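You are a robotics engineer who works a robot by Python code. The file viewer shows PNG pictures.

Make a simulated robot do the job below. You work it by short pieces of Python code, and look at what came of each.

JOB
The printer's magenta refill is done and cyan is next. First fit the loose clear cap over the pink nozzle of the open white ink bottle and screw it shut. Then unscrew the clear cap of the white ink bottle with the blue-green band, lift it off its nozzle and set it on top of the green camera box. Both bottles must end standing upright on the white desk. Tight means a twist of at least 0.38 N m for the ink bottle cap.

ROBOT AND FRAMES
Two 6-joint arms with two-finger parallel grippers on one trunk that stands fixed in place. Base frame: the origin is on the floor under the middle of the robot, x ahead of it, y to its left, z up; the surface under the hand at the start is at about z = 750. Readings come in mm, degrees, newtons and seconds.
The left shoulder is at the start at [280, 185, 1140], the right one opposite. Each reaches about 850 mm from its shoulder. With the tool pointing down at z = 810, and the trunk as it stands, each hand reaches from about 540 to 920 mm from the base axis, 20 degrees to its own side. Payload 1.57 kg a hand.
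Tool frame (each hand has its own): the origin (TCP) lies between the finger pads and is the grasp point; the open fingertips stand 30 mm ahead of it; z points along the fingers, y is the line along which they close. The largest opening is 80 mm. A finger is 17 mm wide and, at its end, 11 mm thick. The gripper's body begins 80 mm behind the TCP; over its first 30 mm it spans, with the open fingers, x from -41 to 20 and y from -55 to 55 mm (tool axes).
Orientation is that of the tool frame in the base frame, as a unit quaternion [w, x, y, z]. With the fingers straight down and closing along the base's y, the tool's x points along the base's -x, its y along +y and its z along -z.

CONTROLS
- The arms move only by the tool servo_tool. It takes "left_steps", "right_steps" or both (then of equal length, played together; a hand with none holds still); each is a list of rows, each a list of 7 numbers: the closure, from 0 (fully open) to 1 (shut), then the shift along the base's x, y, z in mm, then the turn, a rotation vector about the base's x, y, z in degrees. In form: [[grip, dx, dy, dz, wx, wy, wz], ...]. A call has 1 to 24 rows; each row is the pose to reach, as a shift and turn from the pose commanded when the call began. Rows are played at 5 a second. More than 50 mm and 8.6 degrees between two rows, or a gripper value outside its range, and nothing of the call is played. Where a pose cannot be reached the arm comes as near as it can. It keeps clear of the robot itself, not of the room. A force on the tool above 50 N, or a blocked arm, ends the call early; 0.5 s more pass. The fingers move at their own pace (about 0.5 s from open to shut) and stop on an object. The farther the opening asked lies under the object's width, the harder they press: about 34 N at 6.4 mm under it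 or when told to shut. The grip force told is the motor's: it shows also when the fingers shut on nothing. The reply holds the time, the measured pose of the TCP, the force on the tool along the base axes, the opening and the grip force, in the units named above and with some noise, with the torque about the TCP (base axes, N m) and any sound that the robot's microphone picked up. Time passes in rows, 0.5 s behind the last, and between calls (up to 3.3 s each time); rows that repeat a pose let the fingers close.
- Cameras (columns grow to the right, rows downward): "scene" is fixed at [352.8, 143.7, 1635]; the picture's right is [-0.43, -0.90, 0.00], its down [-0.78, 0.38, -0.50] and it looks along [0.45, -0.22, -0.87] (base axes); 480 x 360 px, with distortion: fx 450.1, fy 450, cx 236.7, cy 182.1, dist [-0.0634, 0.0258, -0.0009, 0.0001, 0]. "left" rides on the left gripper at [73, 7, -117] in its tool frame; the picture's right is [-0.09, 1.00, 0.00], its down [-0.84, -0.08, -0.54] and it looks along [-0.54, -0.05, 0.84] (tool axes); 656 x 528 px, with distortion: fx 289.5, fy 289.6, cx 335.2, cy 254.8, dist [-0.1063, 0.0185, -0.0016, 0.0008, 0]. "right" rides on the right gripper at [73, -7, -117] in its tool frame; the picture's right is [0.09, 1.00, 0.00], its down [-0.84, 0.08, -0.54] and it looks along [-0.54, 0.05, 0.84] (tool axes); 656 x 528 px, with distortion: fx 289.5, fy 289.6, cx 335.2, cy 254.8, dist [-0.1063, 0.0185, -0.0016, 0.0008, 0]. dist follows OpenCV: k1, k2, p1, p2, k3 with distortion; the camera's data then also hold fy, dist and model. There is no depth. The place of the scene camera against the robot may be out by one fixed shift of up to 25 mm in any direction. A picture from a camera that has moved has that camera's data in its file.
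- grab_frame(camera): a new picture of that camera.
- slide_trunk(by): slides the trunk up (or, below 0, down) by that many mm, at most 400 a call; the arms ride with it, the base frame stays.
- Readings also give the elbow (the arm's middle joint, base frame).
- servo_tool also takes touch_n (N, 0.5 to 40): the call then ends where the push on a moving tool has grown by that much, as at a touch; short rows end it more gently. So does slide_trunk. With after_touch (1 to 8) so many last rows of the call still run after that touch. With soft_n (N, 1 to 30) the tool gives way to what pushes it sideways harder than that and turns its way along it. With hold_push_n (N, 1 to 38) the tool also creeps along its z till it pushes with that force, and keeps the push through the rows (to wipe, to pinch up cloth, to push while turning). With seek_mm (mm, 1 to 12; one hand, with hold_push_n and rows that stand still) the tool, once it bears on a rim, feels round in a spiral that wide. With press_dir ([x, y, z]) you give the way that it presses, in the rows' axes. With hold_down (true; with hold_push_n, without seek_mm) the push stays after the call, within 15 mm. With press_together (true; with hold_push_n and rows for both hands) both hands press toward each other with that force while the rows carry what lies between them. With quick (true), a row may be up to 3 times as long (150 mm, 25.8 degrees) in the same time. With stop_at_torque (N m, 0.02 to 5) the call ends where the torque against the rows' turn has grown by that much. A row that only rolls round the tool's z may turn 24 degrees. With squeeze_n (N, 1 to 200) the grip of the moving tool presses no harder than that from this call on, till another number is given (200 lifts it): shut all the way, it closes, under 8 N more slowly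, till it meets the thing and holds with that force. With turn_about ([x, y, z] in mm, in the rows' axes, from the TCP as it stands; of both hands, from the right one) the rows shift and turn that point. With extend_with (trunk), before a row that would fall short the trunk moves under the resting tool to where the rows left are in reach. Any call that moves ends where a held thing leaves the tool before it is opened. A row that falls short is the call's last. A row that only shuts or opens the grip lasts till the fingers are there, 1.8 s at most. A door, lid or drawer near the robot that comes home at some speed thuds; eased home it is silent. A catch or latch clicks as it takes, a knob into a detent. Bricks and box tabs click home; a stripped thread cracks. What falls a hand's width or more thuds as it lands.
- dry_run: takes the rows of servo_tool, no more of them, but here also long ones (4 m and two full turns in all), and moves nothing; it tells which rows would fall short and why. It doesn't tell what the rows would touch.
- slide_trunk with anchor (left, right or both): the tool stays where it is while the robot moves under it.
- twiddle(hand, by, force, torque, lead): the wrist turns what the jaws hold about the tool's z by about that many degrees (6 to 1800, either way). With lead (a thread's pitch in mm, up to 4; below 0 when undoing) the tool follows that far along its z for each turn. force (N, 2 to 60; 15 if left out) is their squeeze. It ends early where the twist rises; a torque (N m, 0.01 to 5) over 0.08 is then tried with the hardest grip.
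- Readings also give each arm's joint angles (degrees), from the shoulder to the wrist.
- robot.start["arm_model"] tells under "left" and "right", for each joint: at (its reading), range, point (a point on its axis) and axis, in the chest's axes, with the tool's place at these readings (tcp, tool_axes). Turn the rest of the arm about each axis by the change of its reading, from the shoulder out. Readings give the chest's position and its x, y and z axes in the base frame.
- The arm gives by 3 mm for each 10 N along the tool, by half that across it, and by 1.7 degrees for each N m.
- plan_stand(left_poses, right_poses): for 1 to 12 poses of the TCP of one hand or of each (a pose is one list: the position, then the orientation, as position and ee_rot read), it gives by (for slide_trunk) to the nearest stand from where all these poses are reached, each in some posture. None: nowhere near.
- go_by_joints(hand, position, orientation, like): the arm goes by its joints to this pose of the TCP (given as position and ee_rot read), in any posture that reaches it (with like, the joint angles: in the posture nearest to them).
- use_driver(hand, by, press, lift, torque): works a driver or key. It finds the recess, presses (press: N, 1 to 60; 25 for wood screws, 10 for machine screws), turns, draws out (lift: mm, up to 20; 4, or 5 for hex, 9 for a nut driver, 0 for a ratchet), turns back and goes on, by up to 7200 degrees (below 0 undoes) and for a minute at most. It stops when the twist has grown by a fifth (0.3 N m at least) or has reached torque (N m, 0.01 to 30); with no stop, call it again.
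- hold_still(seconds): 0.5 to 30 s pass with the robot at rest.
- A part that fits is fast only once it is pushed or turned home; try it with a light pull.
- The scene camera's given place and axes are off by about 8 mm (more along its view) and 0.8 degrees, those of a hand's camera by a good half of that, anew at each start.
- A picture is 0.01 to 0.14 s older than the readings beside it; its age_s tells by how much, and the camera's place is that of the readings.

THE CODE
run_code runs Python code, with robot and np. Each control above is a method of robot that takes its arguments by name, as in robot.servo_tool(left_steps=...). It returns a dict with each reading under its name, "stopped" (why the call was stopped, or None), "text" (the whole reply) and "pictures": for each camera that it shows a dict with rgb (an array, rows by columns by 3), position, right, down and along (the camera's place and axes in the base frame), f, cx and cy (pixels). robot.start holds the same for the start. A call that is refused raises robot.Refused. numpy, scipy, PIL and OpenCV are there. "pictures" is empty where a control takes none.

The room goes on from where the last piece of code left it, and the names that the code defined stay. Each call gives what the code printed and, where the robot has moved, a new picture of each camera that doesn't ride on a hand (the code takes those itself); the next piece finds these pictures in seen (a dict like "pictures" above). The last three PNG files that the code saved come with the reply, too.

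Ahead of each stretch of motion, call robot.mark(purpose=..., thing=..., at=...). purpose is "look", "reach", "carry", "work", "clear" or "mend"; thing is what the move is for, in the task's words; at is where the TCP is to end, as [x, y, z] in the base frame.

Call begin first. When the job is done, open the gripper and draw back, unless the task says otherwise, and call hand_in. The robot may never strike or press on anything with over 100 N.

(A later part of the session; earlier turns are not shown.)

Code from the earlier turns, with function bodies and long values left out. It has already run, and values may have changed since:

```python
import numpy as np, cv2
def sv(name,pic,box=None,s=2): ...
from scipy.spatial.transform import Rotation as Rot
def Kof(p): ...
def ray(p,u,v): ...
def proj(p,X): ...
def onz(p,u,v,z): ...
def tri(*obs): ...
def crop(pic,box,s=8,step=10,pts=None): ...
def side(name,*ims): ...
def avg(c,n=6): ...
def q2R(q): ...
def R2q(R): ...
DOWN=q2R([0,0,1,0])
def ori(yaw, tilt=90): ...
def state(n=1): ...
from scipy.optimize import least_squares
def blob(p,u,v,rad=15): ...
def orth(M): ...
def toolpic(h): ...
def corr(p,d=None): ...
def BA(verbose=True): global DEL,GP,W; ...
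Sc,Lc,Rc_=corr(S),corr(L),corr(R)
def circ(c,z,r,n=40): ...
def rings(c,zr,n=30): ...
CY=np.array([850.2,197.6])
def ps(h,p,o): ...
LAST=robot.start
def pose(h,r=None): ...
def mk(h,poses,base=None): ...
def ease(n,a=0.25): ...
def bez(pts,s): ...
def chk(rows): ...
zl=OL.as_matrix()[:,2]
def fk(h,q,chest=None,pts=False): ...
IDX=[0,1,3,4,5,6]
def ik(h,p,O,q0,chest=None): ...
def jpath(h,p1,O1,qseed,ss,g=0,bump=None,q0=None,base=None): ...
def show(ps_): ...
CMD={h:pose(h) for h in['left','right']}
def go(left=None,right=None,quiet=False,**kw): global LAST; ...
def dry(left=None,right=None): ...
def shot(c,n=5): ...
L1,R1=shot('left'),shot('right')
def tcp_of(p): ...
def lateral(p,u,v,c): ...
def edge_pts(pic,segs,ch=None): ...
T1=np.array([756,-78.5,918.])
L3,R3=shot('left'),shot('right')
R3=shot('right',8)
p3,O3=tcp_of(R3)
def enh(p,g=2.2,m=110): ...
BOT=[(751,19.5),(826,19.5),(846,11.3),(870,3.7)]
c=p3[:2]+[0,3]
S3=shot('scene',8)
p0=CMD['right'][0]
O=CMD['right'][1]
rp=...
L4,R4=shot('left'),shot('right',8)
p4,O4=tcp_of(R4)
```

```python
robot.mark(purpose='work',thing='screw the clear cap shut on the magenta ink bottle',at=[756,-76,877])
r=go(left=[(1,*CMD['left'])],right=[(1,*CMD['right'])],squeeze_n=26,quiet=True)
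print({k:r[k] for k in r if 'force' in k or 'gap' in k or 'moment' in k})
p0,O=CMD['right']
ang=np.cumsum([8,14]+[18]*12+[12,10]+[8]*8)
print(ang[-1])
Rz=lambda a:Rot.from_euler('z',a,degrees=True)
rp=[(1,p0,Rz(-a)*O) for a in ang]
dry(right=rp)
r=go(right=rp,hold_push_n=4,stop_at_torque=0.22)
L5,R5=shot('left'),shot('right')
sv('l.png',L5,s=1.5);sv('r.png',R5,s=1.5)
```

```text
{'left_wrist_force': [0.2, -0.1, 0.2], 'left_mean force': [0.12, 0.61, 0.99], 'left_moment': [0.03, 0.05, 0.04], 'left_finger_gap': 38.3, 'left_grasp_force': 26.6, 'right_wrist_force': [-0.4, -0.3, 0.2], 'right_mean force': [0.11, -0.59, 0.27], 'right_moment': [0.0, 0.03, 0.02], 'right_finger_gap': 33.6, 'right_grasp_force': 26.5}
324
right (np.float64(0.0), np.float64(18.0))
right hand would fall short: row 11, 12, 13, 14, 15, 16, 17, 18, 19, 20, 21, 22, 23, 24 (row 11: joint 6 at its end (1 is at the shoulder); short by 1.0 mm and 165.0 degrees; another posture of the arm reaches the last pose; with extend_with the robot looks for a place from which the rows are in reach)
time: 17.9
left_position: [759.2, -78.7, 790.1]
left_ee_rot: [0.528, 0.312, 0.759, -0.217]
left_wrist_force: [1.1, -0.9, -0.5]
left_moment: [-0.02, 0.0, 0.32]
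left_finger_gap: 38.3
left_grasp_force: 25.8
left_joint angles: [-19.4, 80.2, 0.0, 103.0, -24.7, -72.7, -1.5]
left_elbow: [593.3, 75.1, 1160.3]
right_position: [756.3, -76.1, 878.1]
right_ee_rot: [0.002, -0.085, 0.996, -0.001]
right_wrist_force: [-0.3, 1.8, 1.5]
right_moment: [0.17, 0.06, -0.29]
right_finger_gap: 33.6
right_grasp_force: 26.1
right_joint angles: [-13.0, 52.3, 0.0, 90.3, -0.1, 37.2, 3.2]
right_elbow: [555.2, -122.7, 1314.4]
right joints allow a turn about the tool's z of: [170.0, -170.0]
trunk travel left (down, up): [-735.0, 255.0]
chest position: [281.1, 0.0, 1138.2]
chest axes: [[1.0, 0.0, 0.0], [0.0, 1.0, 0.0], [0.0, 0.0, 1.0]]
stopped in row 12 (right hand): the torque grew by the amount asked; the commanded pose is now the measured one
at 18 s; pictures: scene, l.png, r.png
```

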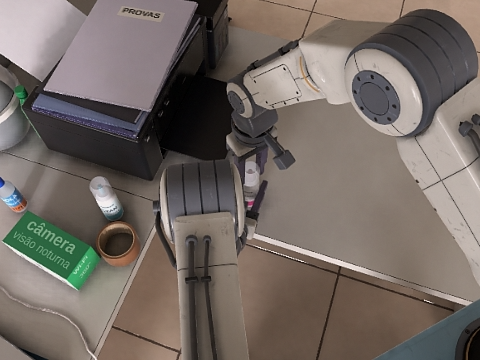

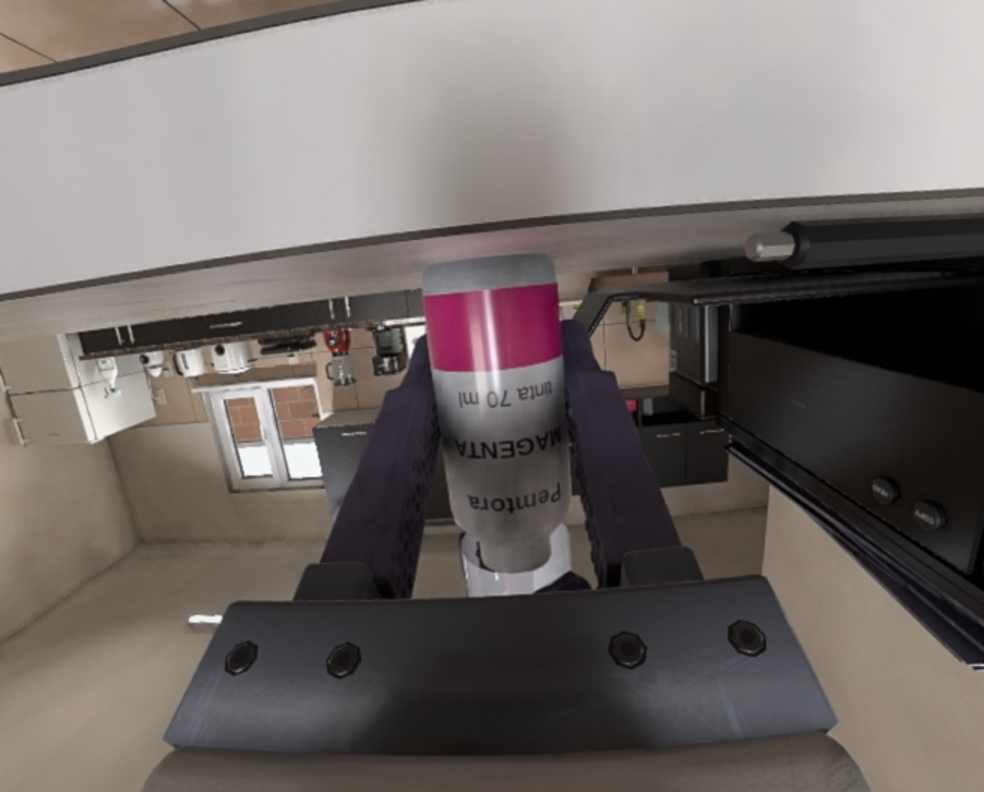

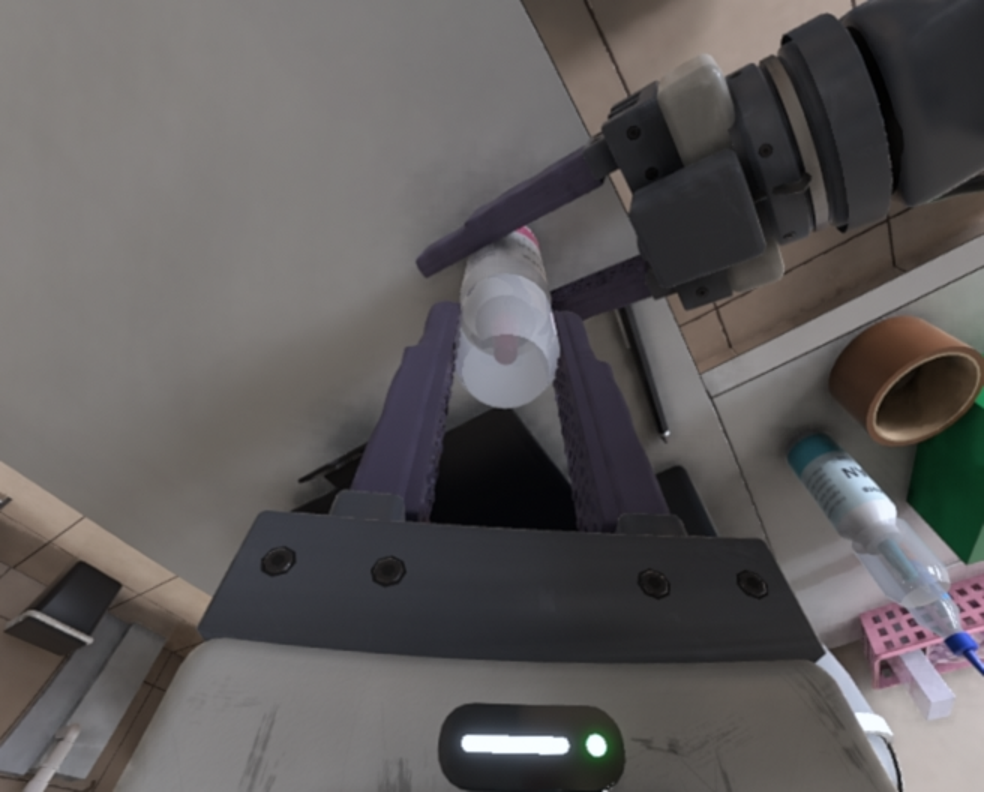

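```python
L5,R5=shot('left',8),shot('right',8)
side('a.png',crop(L4,(290,300,400,400),7),crop(L5,(290,300,400,400),7))
p5,O5=tcp_of(R5);print(p5)
side('b.png',crop(enh(R5,1.6,150),(295,150,380,280),7,pts=proj(corr(R5),rings(p5[:2],BOT,36))),crop(R5,(515,280,650,425),6))
```

```text
[755.47564395 -75.02080825 877.76731795]
at 18 s; pictures: a.png, b.png
```

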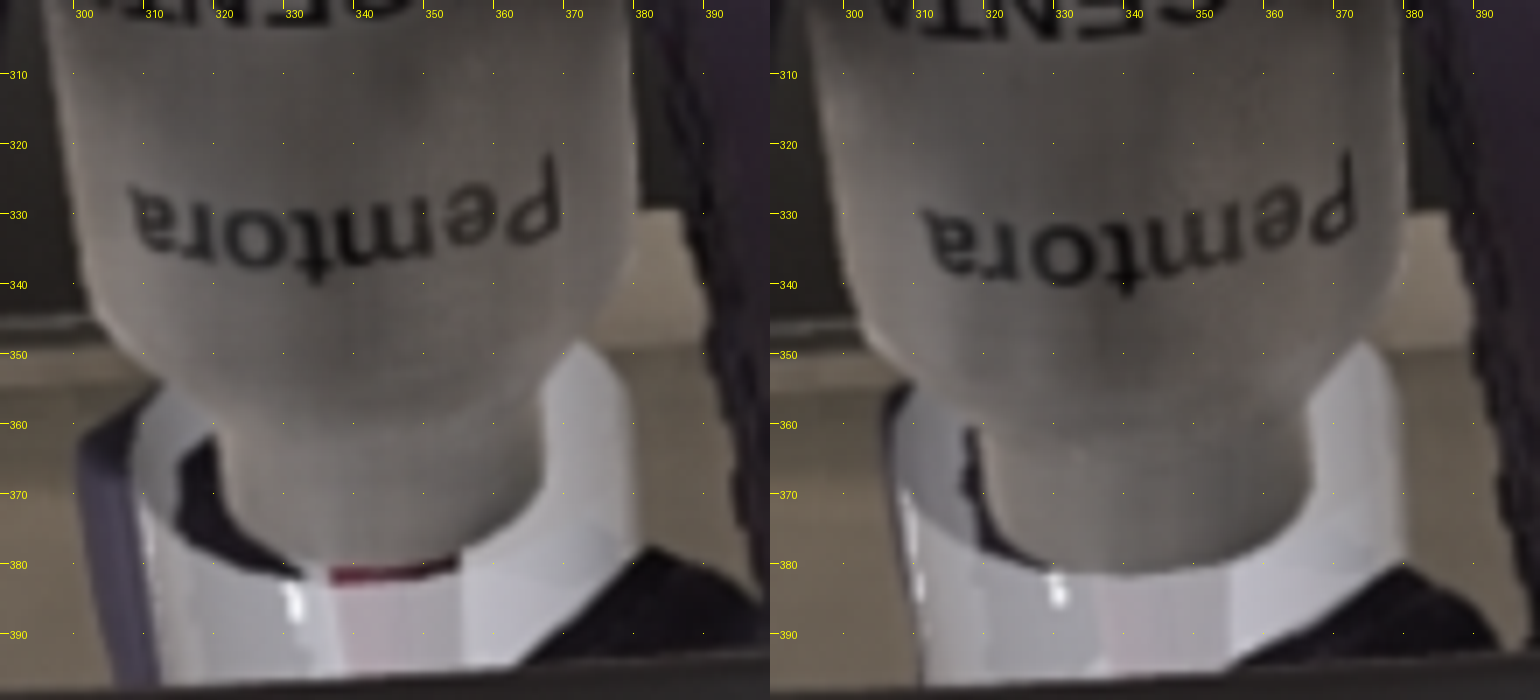

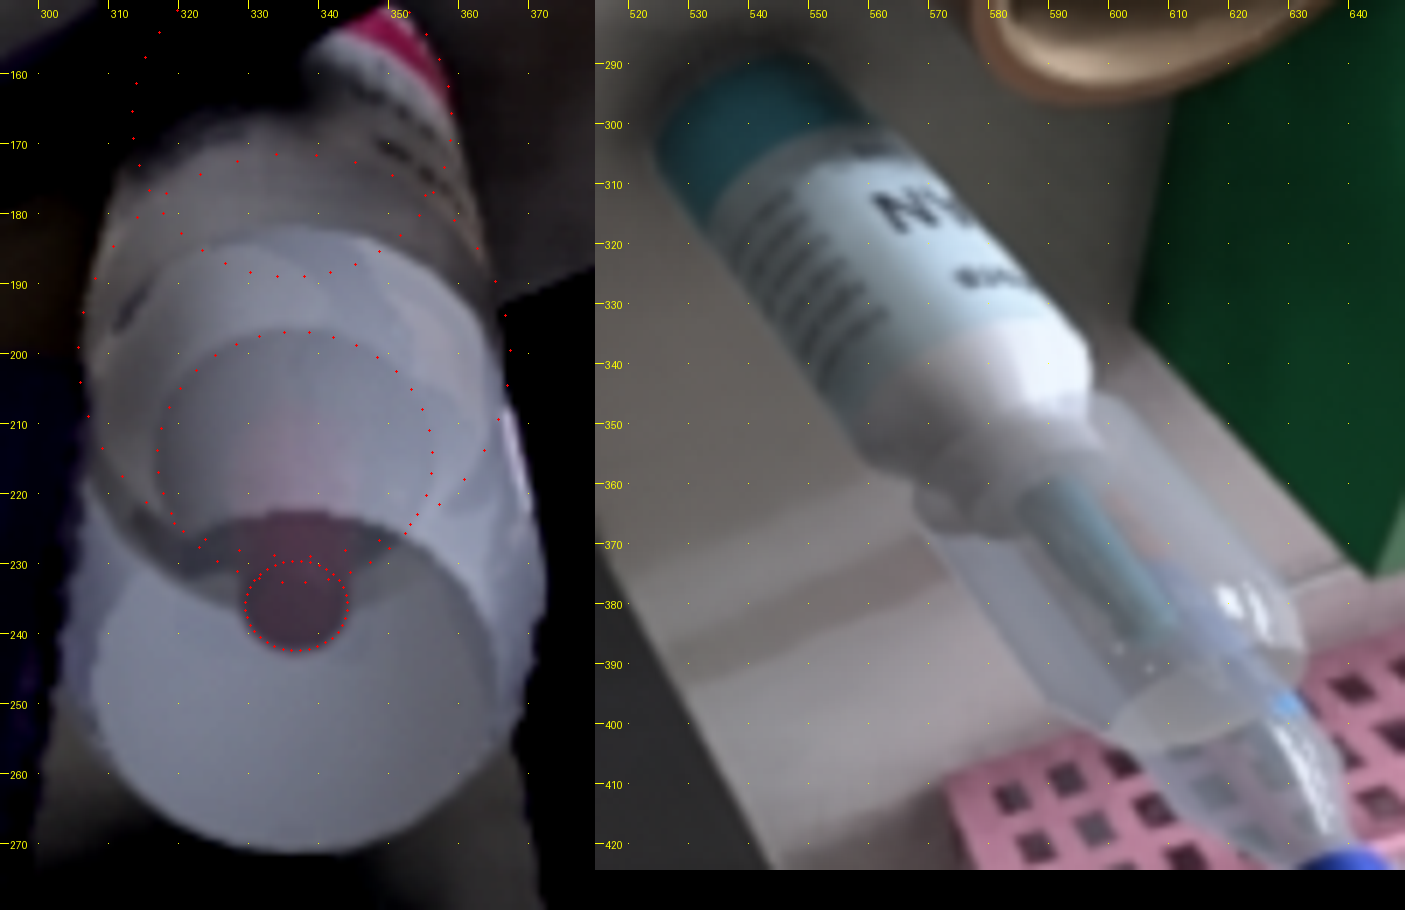

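```python
p0,O=CMD['right']
rp=[(1,p0,Rz(-a)*O) for a in np.cumsum([1.5]*12)]
r=go(right=rp,stop_at_torque=0.75)
L6,R6=shot('left',8),shot('right',8)
side('a.png',crop(L5,(290,300,400,400),7),crop(L6,(290,300,400,400),7))
```

```text
time: 22.6
left_position: [759.0, -78.6, 790.1]
left_ee_rot: [0.524, 0.323, 0.755, -0.226]
left_wrist_force: [2.5, 0.8, 0.6]
left_moment: [0.01, 0.09, -0.6]
left_finger_gap: 38.3
left_grasp_force: 25.7
left_joint angles: [-18.4, 80.2, 0.0, 102.5, -27.6, -72.0, -1.2]
left_elbow: [593.2, 79.8, 1162.2]
right_position: [756.6, -75.8, 878.0]
right_ee_rot: [0.001, 0.04, 0.999, -0.001]
right_wrist_force: [-2.8, 0.3, 1.1]
right_moment: [0.09, 0.1, 0.61]
right_finger_gap: 33.4
right_grasp_force: 26.5
right_joint angles: [-13.0, 52.5, 0.0, 89.9, -0.2, 37.6, 17.6]
right_elbow: [554.2, -121.8, 1311.9]
right joints allow a turn about the tool's z of: [150.0, -190.0]
trunk travel left (down, up): [-735.0, 255.0]
chest position: [281.2, 0.0, 1138.2]
chest axes: [[1.0, 0.0, 0.0], [0.0, 1.0, 0.0], [0.0, 0.0, 1.0]]
at 23 s; pictures: scene, a.png
```

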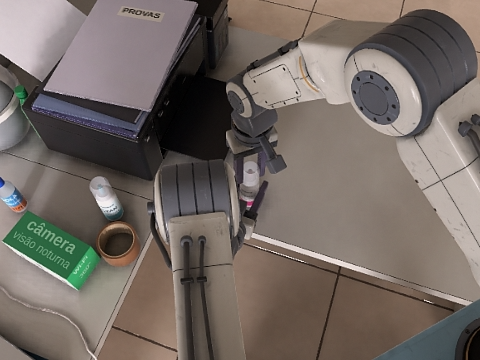

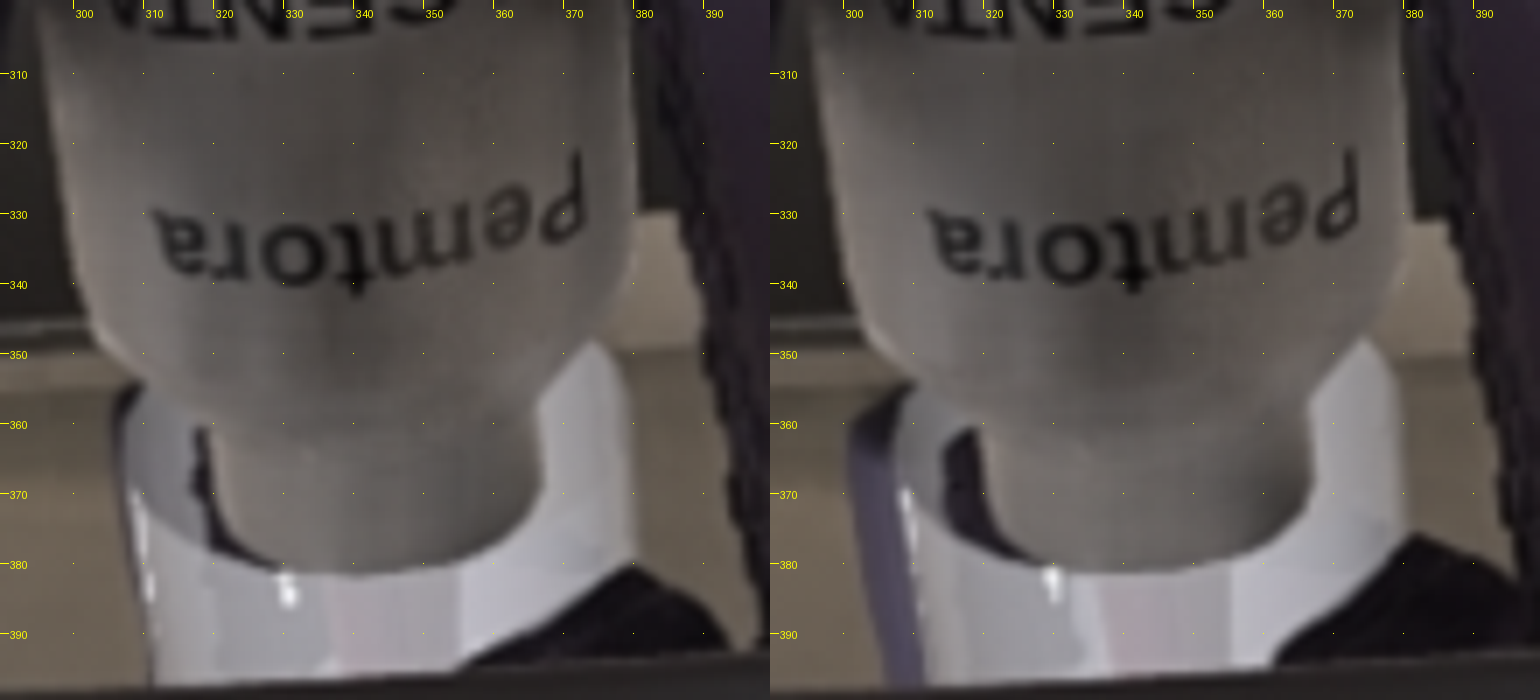

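```python
FULL=[(751,19.5),(825,19.5),(846,11.3),(870,3.7),(841,17.5),(876,17.5),(882,14)]
print(tri((corr(R6),0,0),(corr(R1),0,0))[0] if 0 else '')
tip=tri((corr(R5),608.5,384.3),(corr(R1),70,465),(Rc_,524,324.5),(Lc,303,332));print(tip)
top=tri((corr(R5),615,397.8),(corr(R1),62.5,476),(Rc_,526.5,328.7),(Lc,302.3,337.3));print(top)
def ov(p,uv,box,s,c=CY):
    X=rings(c,FULL,40);t=lateral(p,*uv,c);X=X+(t-np.r_[c,870]);print(t)
    return crop(p,box,s,pts=proj(corr(p),X))
side('a.png',ov(R5,(608.5,384.3),(545,320,645,415),8),ov(R1,(70,465),(40,400,130,490),8))
cb=tcp_of(L6)[0][:2]+[-1.3,-0.2]
side('b.png',crop(L6,(290,300,400,400),9,pts=proj(corr(L6),rings(cb,FULL,40))))
```

```text
(array([845.6, 198.9, 869.8]), [8.7, 3.3, 3.7, 2.7])
(array([846.7, 198.4, 880.8]), [6.9, 2.6, 2.9, 2.7])
[838.56443548 203.53962277 866.8743159 ]
[848.53425788 198.04028593 868.74049815]
at 23 s; pictures: a.png, b.png
```

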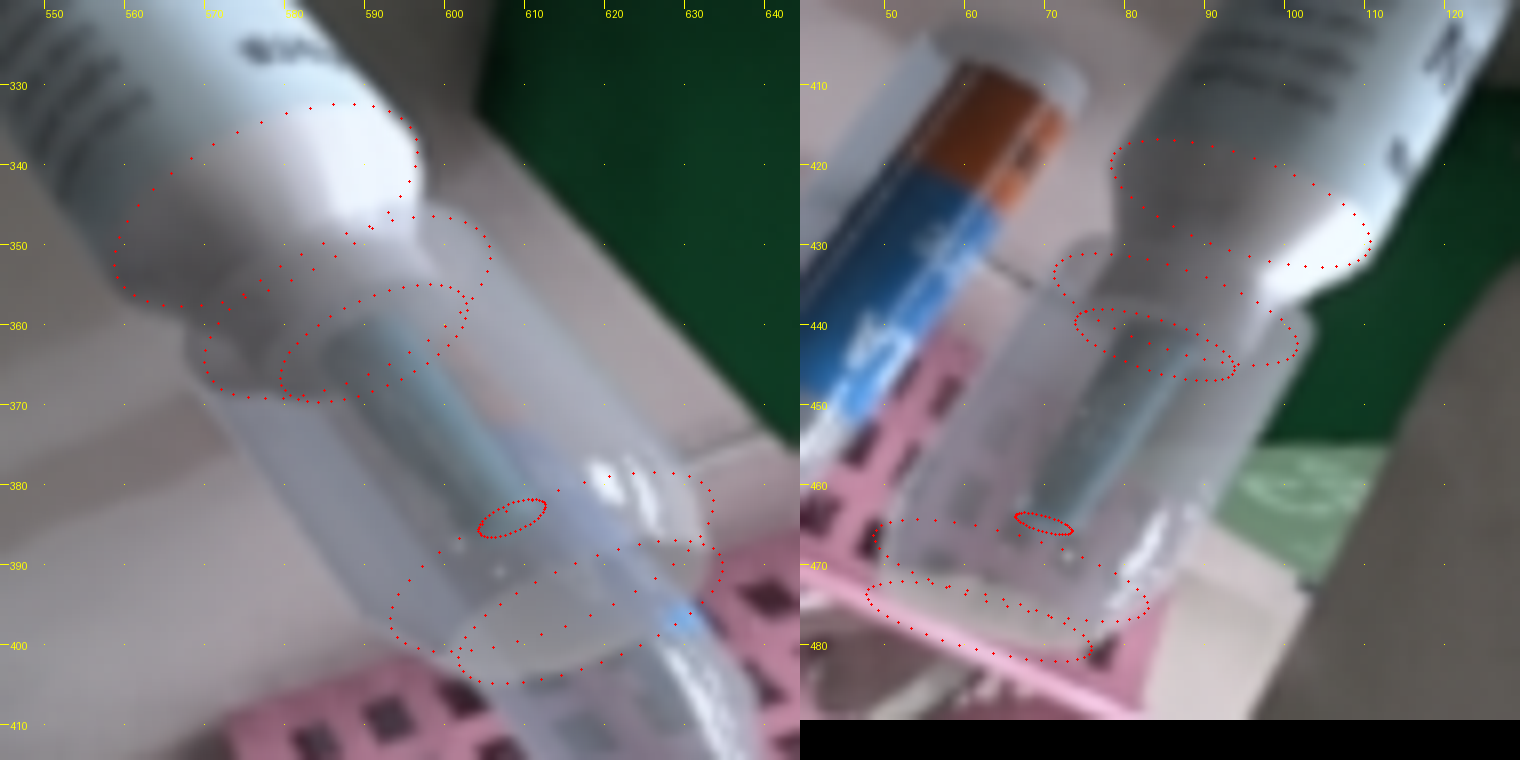

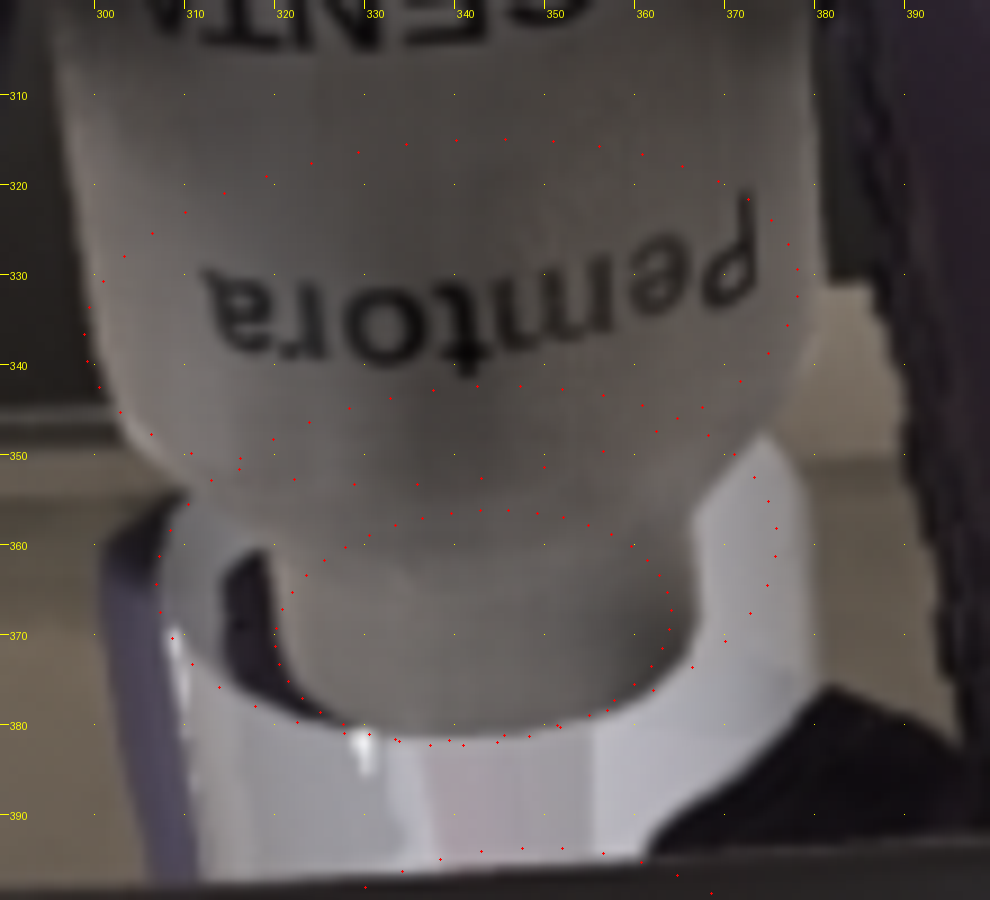

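```python
print('R5 yaw',(tcp_of(R5)[1]*DOWN.inv()).as_rotvec(degrees=True),'R6',(tcp_of(R6)[1]*DOWN.inv()).as_rotvec(degrees=True))
pr,Or=CMD['right'];pl,Ol=CMD['left']
ss=ease(6,0.35)
rp=[(0.2,pr,Or),(0.2,pr,Or)]+[(0.2,pr+[0,0,75*s],Or) for s in ss]
lp=[(1,pl,Ol),(0.2,pl,Ol)]+[(0.2,pl-80*zl*s+[0,0,12*s*s],Ol) for s in ss]
dry(lp,rp)
robot.mark(purpose='clear',thing='capped magenta ink bottle',at=[756,-76,953])
r=go(lp,rp)
L7,R7=shot('left',8),shot('right',8)
sv('l.png',L7,s=1.5)
side('a.png',crop(L7,(280,100,390,330),5))
```

```text
R5 yaw [-0.07111716 -0.22709946  9.94641299] R6 [-0.10239327 -0.07837013 -4.47943297]
left (np.float64(19.1), np.float64(0.0))
right (np.float64(16.6), np.float64(0.0))
every row is in reach
time: 25.2
left_position: [705.2, -25.3, 828.7]
left_ee_rot: [0.528, 0.316, 0.757, -0.22]
left_wrist_force: [0.5, 0.3, -0.3]
left_moment: [-0.01, -0.02, 0.01]
left_finger_gap: 64.1
left_grasp_force: 0.0
left_joint angles: [-12.4, 74.0, 0.0, 121.3, -30.9, -82.7, -8.4]
left_elbow: [599.1, 113.6, 1194.0]
right_position: [756.5, -76.6, 952.3]
right_ee_rot: [0.004, 0.053, 0.999, -0.004]
right_wrist_force: [0.2, -0.7, 0.5]
right_moment: [0.0, -0.03, 0.02]
right_finger_gap: 64.7
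right_grasp_force: 0.0
right_joint angles: [-13.0, 43.5, 0.0, 90.4, -0.6, 45.7, 19.5]
right_elbow: [524.2, -129.9, 1352.2]
left joints allow a turn about the tool's z of: [160.0, -180.0]
right joints allow a turn about the tool's z of: [150.0, -190.0]
trunk travel left (down, up): [-735.0, 255.0]
chest position: [281.2, 0.0, 1138.1]
chest axes: [[1.0, 0.0, -0.0001], [0.0, 1.0, 0.0], [0.0001, 0.0, 1.0]]
at 25 s; pictures: scene, l.png, a.png
```

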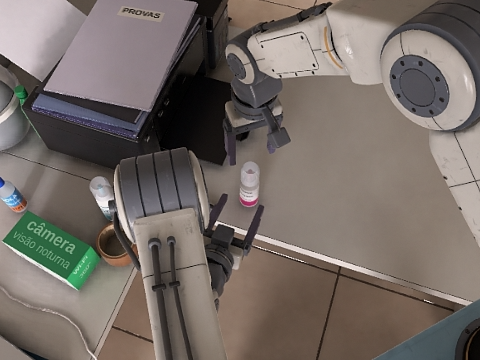

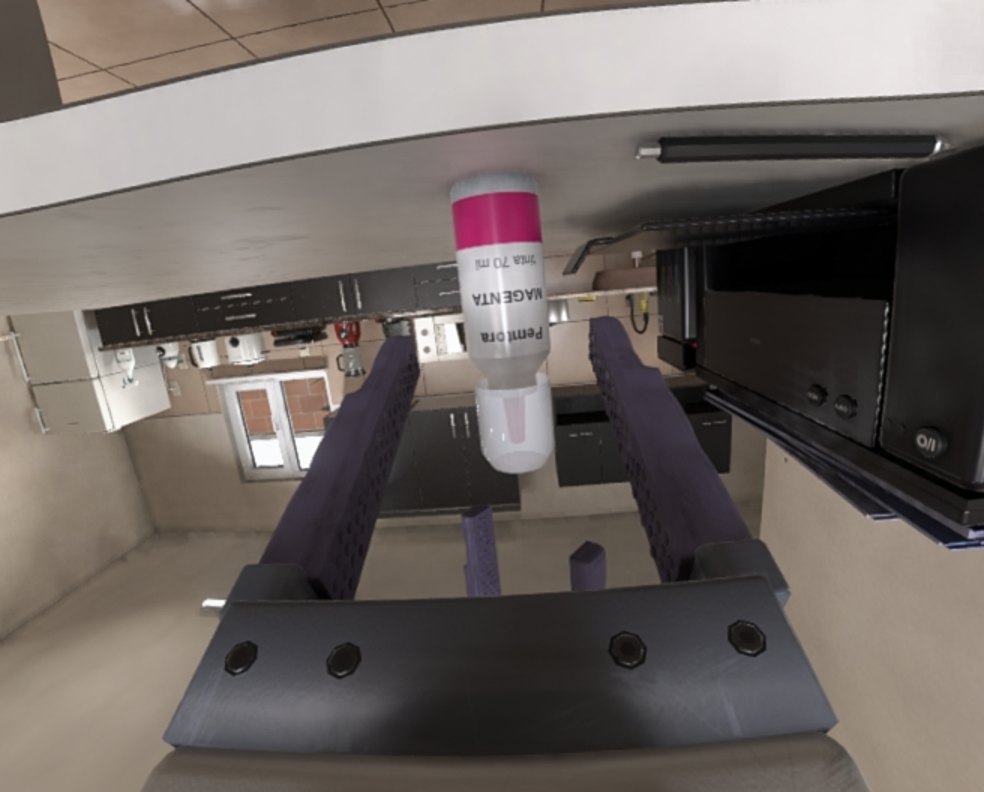

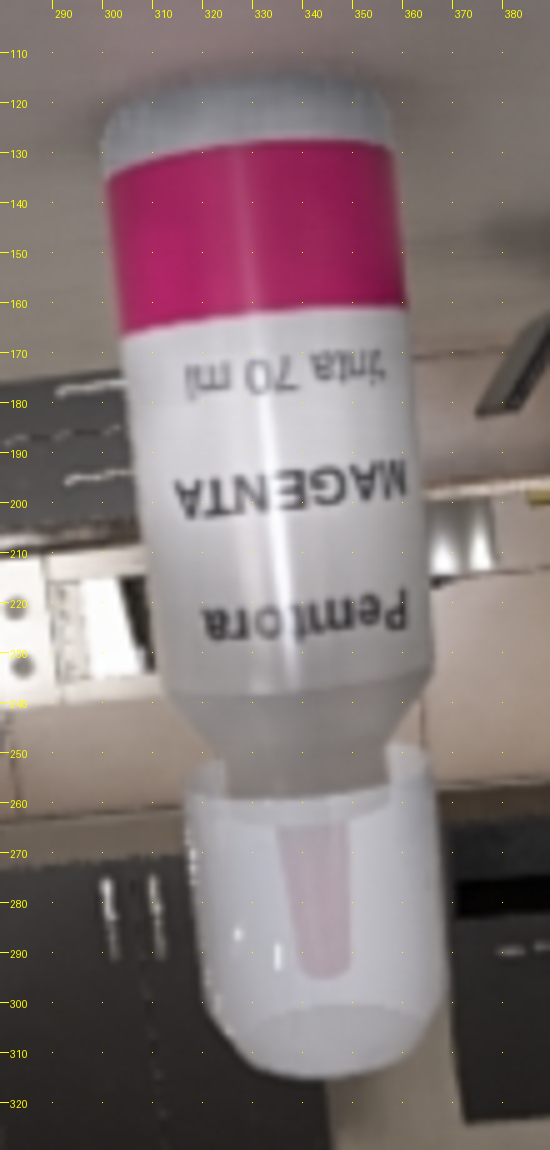

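```python
CMD['left']=(CMD['left'][0],tcp_of(L7)[1]);CMD['right']=(CMD['right'][0],tcp_of(R7)[1])
def handpts(g):
    w=40*(1-g);P=[]
    for s in(-1,1):
        for z in np.linspace(22,-70,8):P.append([0,s*(w+7),z,10])
    for x in(-25,5):
        for y in(-42,-14,14,42):P.append([x,y,-95,19])
    for z in(-135,-160,-190,-225):P.append([0,0,z,48])
    P+=[[80,0,-125,27],[55,0,-140,18]]
    return np.array(P,float)
def armpts(h,g,p,O,q):
    H=handpts(g);A=np.c_[p+O.apply(H[:,:3]),H[:,3]];J=fk(h,q,pts=True)[2]
    F=[np.r_[J[5]*(1-t)+J[3]*t,50] for t in np.linspace(0.15,1,6)]
    return np.vstack([A,F])
def dcyl(X,c,r,zt):
    a=np.maximum(np.linalg.norm(X[:,:2]-c,axis=1)-r,0);b=np.maximum(X[:,2]-zt,0);return (np.hypot(a,b)-X[:,3]).min()
def dbox(X,c,u,lu,v,lv,zt):
    d=X[:,:2]-c;a=d@u;b=d@v
    a=np.maximum(np.maximum(-a,a-lu),0);b=np.maximum(np.maximum(-b,b-lv),0);z=np.maximum(X[:,2]-zt,0);return (np.sqrt(a*a+b*b+z*z)-X[:,3]).min()
u1=np.array([.707,.707]);u2=np.array([.707,-.707])
def clear(X):
    return dict(mag=dcyl(X,[757,-77],20,882),cy=dcyl(X,CY,20,882),tape=dcyl(X,[769.5,210],43,796),box=dbox(X,[763.6,255],np.array([.806,.592]),157,np.array([-.592,.806]),73,822),
      prn=dbox(X,[880,98],u1,300,u2,400,950),desk=min(dbox(X,np.array([822,92])-900*u1,u1,1500,u2,600,750),dbox(X,[822,92],u1,600,-u2,900,750)),glue=dcyl(X,[955,376],20,885))
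def survey(lp,rp):
    q={h:np.array(LAST[h+'_joint angles']) for h in['left','right']}
    for a,b in zip(lp,rp):
        X={};s=''
        for h,(g,p,O) in(('left',a),('right',b)):
            q[h],e=ik(h,p,O,q[h]);X[h]=armpts(h,min(g,.55),p,O,q[h]);c=clear(X[h]);k=sorted(c,key=c.get)[:2]
            s+=f"{h[0]} {np.round(p).astype(int)} q{q[h][IDX].round().astype(int)} "+' '.join(f'{i}:{c[i]:.0f}' for i in k)+' | '
        D=np.linalg.norm(X['left'][:,None,:3]-X['right'][None,:,:3],axis=2)-X['left'][:,None,3]-X['right'][None,:,3]
        print(s,'arms',round(D.min()))
OR_=ori(56,25);zr=OR_.as_matrix()[:,2];GRc=np.r_[CY,800];PRc=GRc-75*zr
PLc=np.r_[CY,945];OLc=ori(-115)
n=22
lp=jpath('left',PLc,OLc,[1,58,0,61,0,61,-116],ease(n,0.15),g=0.2,base=CMD['left'],bump=[6,-9,0,6,8,0,0])
rp=[(0.2,*CMD['right'])]*6+jpath('right',PRc,OR_,[-22,73,0,92,-34,-53,9],ease(n-6),g=0.2,base=CMD['right'],bump=[-4,-6,0,14,0,0,0])
survey(lp,rp);dry(lp,rp)
```

```text
l [712 -18 829] q[-12  73 122 -30 -81 -10] mag:30 desk:59 | r [756 -76 953] q[-13  43  91  -1  46  20] mag:43 prn:170 |  arms 93
l [730  -4 827] q[-11  71 121 -28 -76 -14] mag:20 desk:54 | r [756 -76 953] q[-13  43  91  -1  46  20] mag:43 prn:170 |  arms 96
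l [755  18 827] q[ -9  69 119 -25 -70 -19] mag:27 desk:48 | r [756 -76 953] q[-13  43  91  -1  46  20] mag:43 prn:170 |  arms 93
l [780  43 828] q[ -8  67 116 -22 -62 -24] desk:44 mag:54 | r [756 -76 953] q[-13  43  91  -1  46  20] mag:43 prn:170 |  arms 89
l [801  68 830] q[ -6  65 114 -20 -55 -30] prn:30 tape:40 | r [756 -76 953] q[-13  43  91  -1  46  20] mag:43 prn:170 |  arms 89
l [819  92 833] q[ -5  63 112 -17 -48 -35] prn:14 tape:40 | r [756 -76 953] q[-13  43  91  -1  46  20] mag:43 prn:170 |  arms 96
l [834 115 838] q[ -3  61 109 -15 -40 -40] prn:19 cy:26 | r [756 -74 947] q[-14  43  92  -2  44  20] mag:37 desk:165 |  arms 104
l [846 136 843] q[ -2  60 106 -13 -33 -46] cy:7 prn:24 | r [755 -71 937] q[-14  44  94  -3  40  19] mag:26 desk:154 |  arms 112
l [855 155 848] q[ -1  59 104 -11 -26 -51] cy:0 prn:30 | r [755 -65 922] q[-16  44  96  -6  34  19] mag:11 desk:139 |  arms 120
l [862 171 854] q[  0  58 101  -9 -18 -57] cy:3 prn:35 | r [756 -55 906] q[-17  45  99  -9  27  18] mag:-7 desk:122 |  arms 122
l [867 184 861] q[  0  57  98  -7 -11 -62] cy:-2 prn:39 | r [760 -43 891] q[-18  47 101 -12  19  18] mag:-10 desk:108 |  arms 118
l [871 195 868] q[  1  56  95  -6  -4 -68] cy:-10 prn:43 | r [764 -28 877] q[-19  48 103 -15  12  17] mag:-9 desk:95 |  arms 118
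l [873 203 875] q[  2  56  91  -5   4 -73] cy:-10 prn:45 | r [770 -11 866] q[-20  50 104 -18   5  16] mag:5 desk:84 |  arms 113
l [873 208 883] q[  2  55  88  -4  11 -79] cy:-10 prn:46 | r [777   9 856] q[-21  53 104 -21  -3  16] mag:20 desk:75 |  arms 109
l [873 211 891] q[  2  55  84  -2  18 -84] cy:-10 prn:47 | r [784  29 848] q[-21  55 103 -24 -10  16] mag:32 desk:69 |  arms 106
l [871 212 900] q[  2  55  81  -2  25 -90] cy:-10 prn:47 | r [790  51 841] q[-22  58 102 -28 -18  15] mag:32 desk:63 |  arms 106
l [869 212 909] q[  2  55  77  -1  33 -95] cy:-8 prn:46 | r [797  73 836] q[-22  61 100 -31 -25  14] mag:41 tape:50 |  arms 108
l [865 209 918] q[   2   56   73    0   40 -101] cy:-1 prn:45 | r [802  95 833] q[-22  64  98 -34 -32  14] tape:31 prn:33 |  arms 97
l [861 206 927] q[   2   56   69    0   47 -106] cy:11 prn:45 | r [807 115 831] q[-22  68  95 -37 -40  13] tape:18 prn:22 |  arms 89
l [856 202 936] q[   2   57   65    0   54 -111] cy:23 prn:45 | r [810 129 831] q[-21  71  92 -40 -46  13] tape:15 prn:25 |  arms 87
l [852 199 942] q[   1   58   62    0   58 -115] cy:31 prn:45 | r [812 137 831] q[-21  73  90 -41 -50  13] tape:16 mag:28 |  arms 88
l [850 198 945] q[   1   58   61    0   61 -116] cy:35 prn:45 | r [812 141 832] q[-21  74  89 -42 -52  13] tape:16 mag:24 |  arms 89
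left (np.float64(35.1), np.float64(7.7))
right (np.float64(23.8), np.float64(7.7))
every row is in reach
at 25 s; pictures: scene
```

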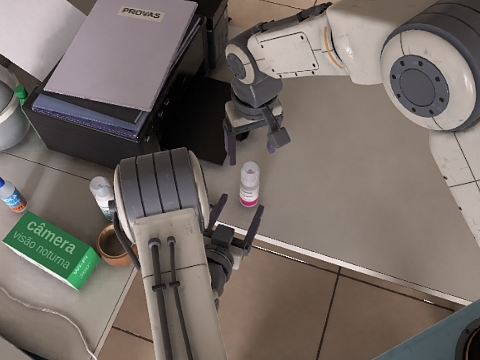

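```python
def hpath(h,ctrl,O1,qseed,ss,g,q0=None,base=None):
    q0=np.array(LAST[h+'_joint angles'] if q0 is None else q0,float);p0,O0=base or CMD[h]
    q0,_=ik(h,p0,O0,q0);q1,e=ik(h,np.array(ctrl[-1],float),O1,qseed);out=[];q=q0.copy()
    for s in ss:
        p=bez([p0]+list(ctrl),s);q[4:]=(q0+(q1-q0)*s)[4:]
        def f(x): q[[0,1,3]]=x; return fk(h,q)[0]-p
        q[[0,1,3]]=least_squares(f,q[[0,1,3]].copy()).x
        out.append((g,p,fk(h,q)[1]))
    out[-1]=(g,np.array(ctrl[-1],float),O1);return out
OR_=ori(53,26);zr=OR_.as_matrix()[:,2];GRc=np.r_[CY,801];PRc=GRc-72*zr+[0,0,8]
lp=hpath('left',[[680,40,900],[770,200,1010],PLc],OLc,[1,58,0,61,0,61,-116],ease(n,0.15),0.2)
rp=[(0.2,*CMD['right'])]*5+hpath('right',[[770,20,975],PRc-55*zr+[0,0,30],PRc],OR_,[-22,73,0,92,-34,-53,9],ease(n-5),0.2)
survey(lp,rp);dry(lp,rp)
```

```text
l [702 -22 833] q[-12  72 124 -31 -81 -10] mag:39 desk:63 | r [756 -76 953] q[-13  43  91  -1  46  20] mag:43 prn:170 |  arms 90
l [701 -15 839] q[-12  68 126 -30 -77 -14] mag:44 desk:66 | r [756 -76 953] q[-13  43  91  -1  46  20] mag:43 prn:170 |  arms 85
l [699  -5 850] q[-12  63 129 -28 -70 -18] mag:50 desk:72 | r [756 -76 953] q[-13  43  91  -1  46  20] mag:43 prn:170 |  arms 78
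l [700   8 862] q[-12  57 132 -27 -63 -24] mag:59 desk:80 | r [756 -76 953] q[-13  43  91  -1  46  20] mag:43 prn:170 |  arms 73
l [701  22 873] q[-11  52 133 -25 -55 -29] mag:69 desk:89 | r [756 -76 953] q[-13  43  91  -1  46  20] mag:43 prn:170 |  arms 72
l [705  36 885] q[-11  48 134 -24 -48 -35] mag:81 desk:101 | r [757 -71 954] q[-14  42  92  -1  44  19] mag:42 prn:166 |  arms 70
l [709  51 897] q[-10  44 134 -22 -41 -40] mag:94 desk:113 | r [759 -60 956] q[-15  42  94  -3  40  19] mag:42 prn:158 |  arms 68
l [715  66 908] q[-10  40 133 -20 -33 -46] mag:109 prn:114 | r [761 -45 957] q[-17  40  96  -4  36  19] mag:43 prn:147 |  arms 62
l [722  82 919] q[ -9  37 131 -19 -26 -51] prn:105 cy:116 | r [764 -26 956] q[-20  40  99  -7  29  18] mag:43 prn:134 |  arms 46
l [729  97 929] q[ -8  35 129 -17 -19 -57] prn:96 cy:105 | r [766  -7 952] q[-22  40 101 -10  22  17] mag:44 prn:122 |  arms 30
l [738 112 938] q[ -8  34 126 -16 -11 -62] prn:88 cy:95 | r [769  12 947] q[-23  40 103 -12  15  17] mag:52 prn:113 |  arms 17
l [747 126 946] q[ -7  33 122 -14  -4 -68] prn:82 cy:86 | r [773  30 939] q[-24  41 104 -15   8  16] mag:65 prn:106 |  arms 11
l [758 139 953] q[ -6  33 118 -12   3 -73] prn:78 cy:78 | r [776  48 930] q[-25  43 105 -17   1  16] mag:80 prn:101 |  arms 9
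l [768 152 958] q[ -5  34 113 -11  11 -79] cy:72 prn:75 | r [780  64 920] q[-26  45 106 -20  -5  15] prn:83 mag:93 |  arms 14
l [780 164 962] q[ -4  36 107  -9  18 -84] cy:67 prn:74 | r [783  80 909] q[-26  48 105 -22 -12  14] prn:66 cy:81 |  arms 26
l [791 174 964] q[ -3  38 101  -8  25 -90] cy:63 prn:72 | r [788  95 897] q[-26  52 104 -25 -19  14] prn:52 cy:68 |  arms 40
l [803 182 965] q[ -2  41  94  -6  33 -95] cy:59 prn:69 | r [792 108 884] q[-25  55 103 -28 -26  13] prn:41 cy:58 |  arms 55
l [815 189 963] q[  -1   44   87   -4   40 -101] cy:55 prn:65 | r [797 121 871] q[-25  59 101 -30 -33  13] prn:34 cy:48 |  arms 64
l [828 194 959] q[   0   49   78   -3   47 -106] cy:48 prn:59 | r [802 132 859] q[-24  64  98 -33 -40  12] prn:32 cy:40 |  arms 72
l [839 197 953] q[   1   53   70   -1   54 -111] cy:41 prn:53 | r [806 139 850] q[-23  68  95 -35 -44  12] tape:33 prn:34 |  arms 77
l [846 198 948] q[   1   56   64    0   58 -115] cy:37 prn:48 | r [810 144 844] q[-23  70  93 -36 -48  11] tape:28 cy:31 |  arms 78
l [850 198 945] q[   1   58   61    0   61 -116] cy:35 prn:45 | r [811 146 841] q[-22  72  91 -37 -50  11] tape:25 cy:30 |  arms 79
left (np.float64(19.9), np.float64(7.9))
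right (np.float64(19.9), np.float64(7.0))
every row is in reach
at 25 s; pictures: scene
```

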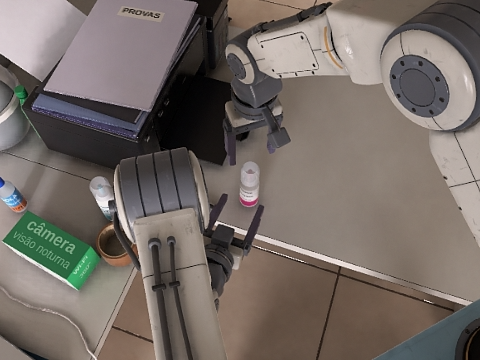

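```python
lp=hpath('left',[[670,110,910],[790,230,1005],PLc],OLc,[1,58,0,61,0,61,-116],ease(22,0.15),0.2);lp+=[lp[-1]]*2
rp=[(0.2,*CMD['right'])]*8+hpath('right',[[770,20,975],PRc-55*zr+[0,0,30],PRc],OR_,[-22,73,0,92,-34,-53,9],ease(16),0.2)
survey(lp,rp);dry(lp,rp)
qq=ik('right',GRc,OR_,[-22,73,0,92,-34,-53,9])[0];print(qq,clear(armpts('right',.25,GRc,OR_,qq)))
dry(left=[lp[i] for i in(3,7,11,15,21,21,21)]+[(.2,np.r_[CY,876],OLc)],right=[rp[i] for i in(3,7,11,15,19,23)]+[(.2,GRc,OR_)]*2)
```

```text
l [702 -19 833] q[-12  72 124 -31 -81 -10] mag:41 desk:64 | r [756 -76 953] q[-13  43  91  -1  46  20] mag:43 prn:170 |  arms 91
l [699  -6 841] q[-11  68 127 -30 -77 -14] mag:47 desk:68 | r [756 -76 953] q[-13  43  91  -1  46  20] mag:43 prn:170 |  arms 88
l [698  12 852] q[-10  62 131 -28 -70 -18] mag:59 desk:75 | r [756 -76 953] q[-13  43  91  -1  46  20] mag:43 prn:170 |  arms 87
l [698  32 864] q[ -9  56 134 -27 -63 -24] mag:74 desk:86 | r [756 -76 953] q[-13  43  91  -1  46  20] mag:43 prn:170 |  arms 90
l [700  51 877] q[ -8  51 135 -25 -55 -29] mag:90 desk:100 | r [756 -76 953] q[-13  43  91  -1  46  20] mag:43 prn:170 |  arms 97
l [703  70 889] q[ -7  46 136 -24 -48 -35] mag:107 desk:113 | r [756 -76 953] q[-13  43  91  -1  46  20] mag:43 prn:170 |  arms 107
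l [708  87 900] q[ -6  42 136 -22 -41 -40] cy:111 tape:117 | r [756 -76 953] q[-13  43  91  -1  46  20] mag:43 prn:170 |  arms 118
l [715 104 911] q[ -5  39 134 -20 -33 -46] cy:99 prn:112 | r [756 -76 953] q[-13  43  91  -1  46  20] mag:43 prn:170 |  arms 128
l [723 120 922] q[ -4  36 132 -19 -26 -51] cy:88 prn:107 | r [757 -70 954] q[-14  42  92  -1  44  19] mag:42 prn:166 |  arms 124
l [732 135 931] q[ -4  35 130 -17 -19 -57] cy:79 prn:103 | r [759 -59 956] q[-16  41  94  -3  40  19] mag:42 prn:157 |  arms 114
l [742 149 940] q[ -3  33 126 -16 -11 -62] cy:72 prn:99 | r [761 -42 957] q[-18  40  96  -5  34  18] mag:43 prn:145 |  arms 102
l [752 161 947] q[ -2  33 122 -14  -4 -68] cy:67 prn:97 | r [764 -21 955] q[-20  40  99  -8  27  18] mag:43 prn:131 |  arms 86
l [763 173 954] q[ -2  33 117 -12   3 -73] cy:64 prn:95 | r [767  -1 951] q[-22  40 102 -10  20  17] mag:46 prn:119 |  arms 72
l [775 182 959] q[ -1  34 112 -11  11 -79] cy:63 prn:92 | r [771  19 944] q[-24  40 104 -13  12  17] mag:57 prn:110 |  arms 62
l [786 190 962] q[ -1  36 106  -9  18 -84] cy:62 prn:89 | r [774  38 936] q[-25  42 105 -16   5  16] mag:72 prn:104 |  arms 56
l [798 196 964] q[  0  39 100  -8  25 -90] cy:61 prn:84 | r [778  56 925] q[-26  44 106 -19  -2  15] mag:87 prn:92 |  arms 55
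l [810 200 964] q[  0  42  93  -6  33 -95] cy:59 prn:78 | r [782  73 914] q[-26  47 106 -21  -9  15] prn:73 cy:87 |  arms 60
l [821 203 962] q[   1   45   85   -4   40 -101] cy:54 prn:71 | r [786  89 901] q[-26  50 105 -24 -16  14] prn:57 cy:73 |  arms 70
l [832 203 958] q[   1   49   77   -3   47 -106] cy:47 prn:62 | r [791 104 888] q[-26  54 104 -27 -24  14] prn:44 cy:61 |  arms 76
l [842 201 952] q[   1   53   70   -1   54 -111] cy:41 prn:54 | r [796 118 874] q[-25  58 101 -30 -31  13] prn:35 cy:51 |  arms 74
l [847 199 948] q[   1   56   64    0   58 -115] cy:37 prn:48 | r [801 130 861] q[-24  63  98 -32 -38  12] prn:32 cy:42 |  arms 73
l [850 198 945] q[   1   58   61    0   61 -116] cy:35 prn:45 | r [806 138 851] q[-23  67  95 -34 -44  12] tape:34 prn:34 |  arms 75
l [850 198 945] q[   1   58   61    0   61 -116] cy:35 prn:45 | r [809 143 844] q[-23  70  93 -36 -48  11] tape:28 cy:31 |  arms 78
l [850 198 945] q[   1   58   61    0   61 -116] cy:35 prn:45 | r [811 146 841] q[-22  72  91 -37 -50  11] tape:25 cy:30 |  arms 79
left (np.float64(23.4), np.float64(7.7))
right (np.float64(21.3), np.float64(7.6))
every row is in reach
[-26.3  83.5   0.   68.4 -38.8 -40.1  19.2] {'mag': np.float64(50.2255966578237), 'cy': np.float64(7.199969185826724), 'tape': np.float64(-0.6707406489018464), 'box': np.float64(46.407556451752676), 'prn': np.float64(24.65678656106543), 'desk': np.float64(21.155206145120474), 'glue': np.float64(156.25117672117256)}
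left (np.float64(88.3), np.float64(27.1))
right (np.float64(83.8), np.float64(26.8))
left hand would fall short: row 4 (row 4: the arm can't take that pose from this posture; short by 55.0 mm and 17.0 degrees; another posture of the arm reaches the last pose; with extend_with the robot looks for a place from which the rows are in reach)
at 25 s; pictures: scene
```

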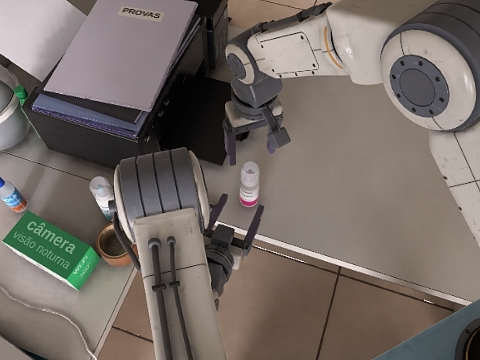

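```python
robot.mark(purpose='reach',thing='cyan ink bottle (right hand) and its clear cap (left hand)',at=[850,198,877])
r=go(lp,rp)
L8,R8=shot('left',8),shot('right',8)
sv('l.png',L8);sv('r.png',R8)
```

```text
time: 30.7
left_position: [850.9, 196.0, 945.5]
left_ee_rot: [0.0, 0.844, 0.536, 0.003]
left_wrist_force: [0.1, -0.3, -0.1]
left_moment: [0.01, -0.03, 0.02]
left_finger_gap: 64.1
left_grasp_force: 0.1
left_joint angles: [1.1, 58.4, 0.0, 60.9, -0.2, 60.3, -116.1]
left_elbow: [576.7, 190.1, 1282.9]
right_position: [810.0, 144.7, 841.8]
right_ee_rot: [0.474, -0.38, 0.759, 0.234]
right_wrist_force: [0.1, 0.6, -0.3]
right_moment: [0.0, 0.01, 0.01]
right_finger_gap: 64.7
right_grasp_force: 0.0
right_joint angles: [-22.5, 71.7, 0.0, 91.4, -36.5, -49.7, 10.8]
right_elbow: [582.0, -61.5, 1206.8]
left joints allow a turn about the tool's z of: [50.0, -280.0]
right joints allow a turn about the tool's z of: [160.0, -180.0]
trunk travel left (down, up): [-735.0, 255.0]
chest position: [281.2, 0.0, 1138.1]
chest axes: [[1.0, 0.0, -0.0001], [0.0, 1.0, 0.0], [0.0001, 0.0, 1.0]]
at 31 s; pictures: scene, l.png, r.png
```

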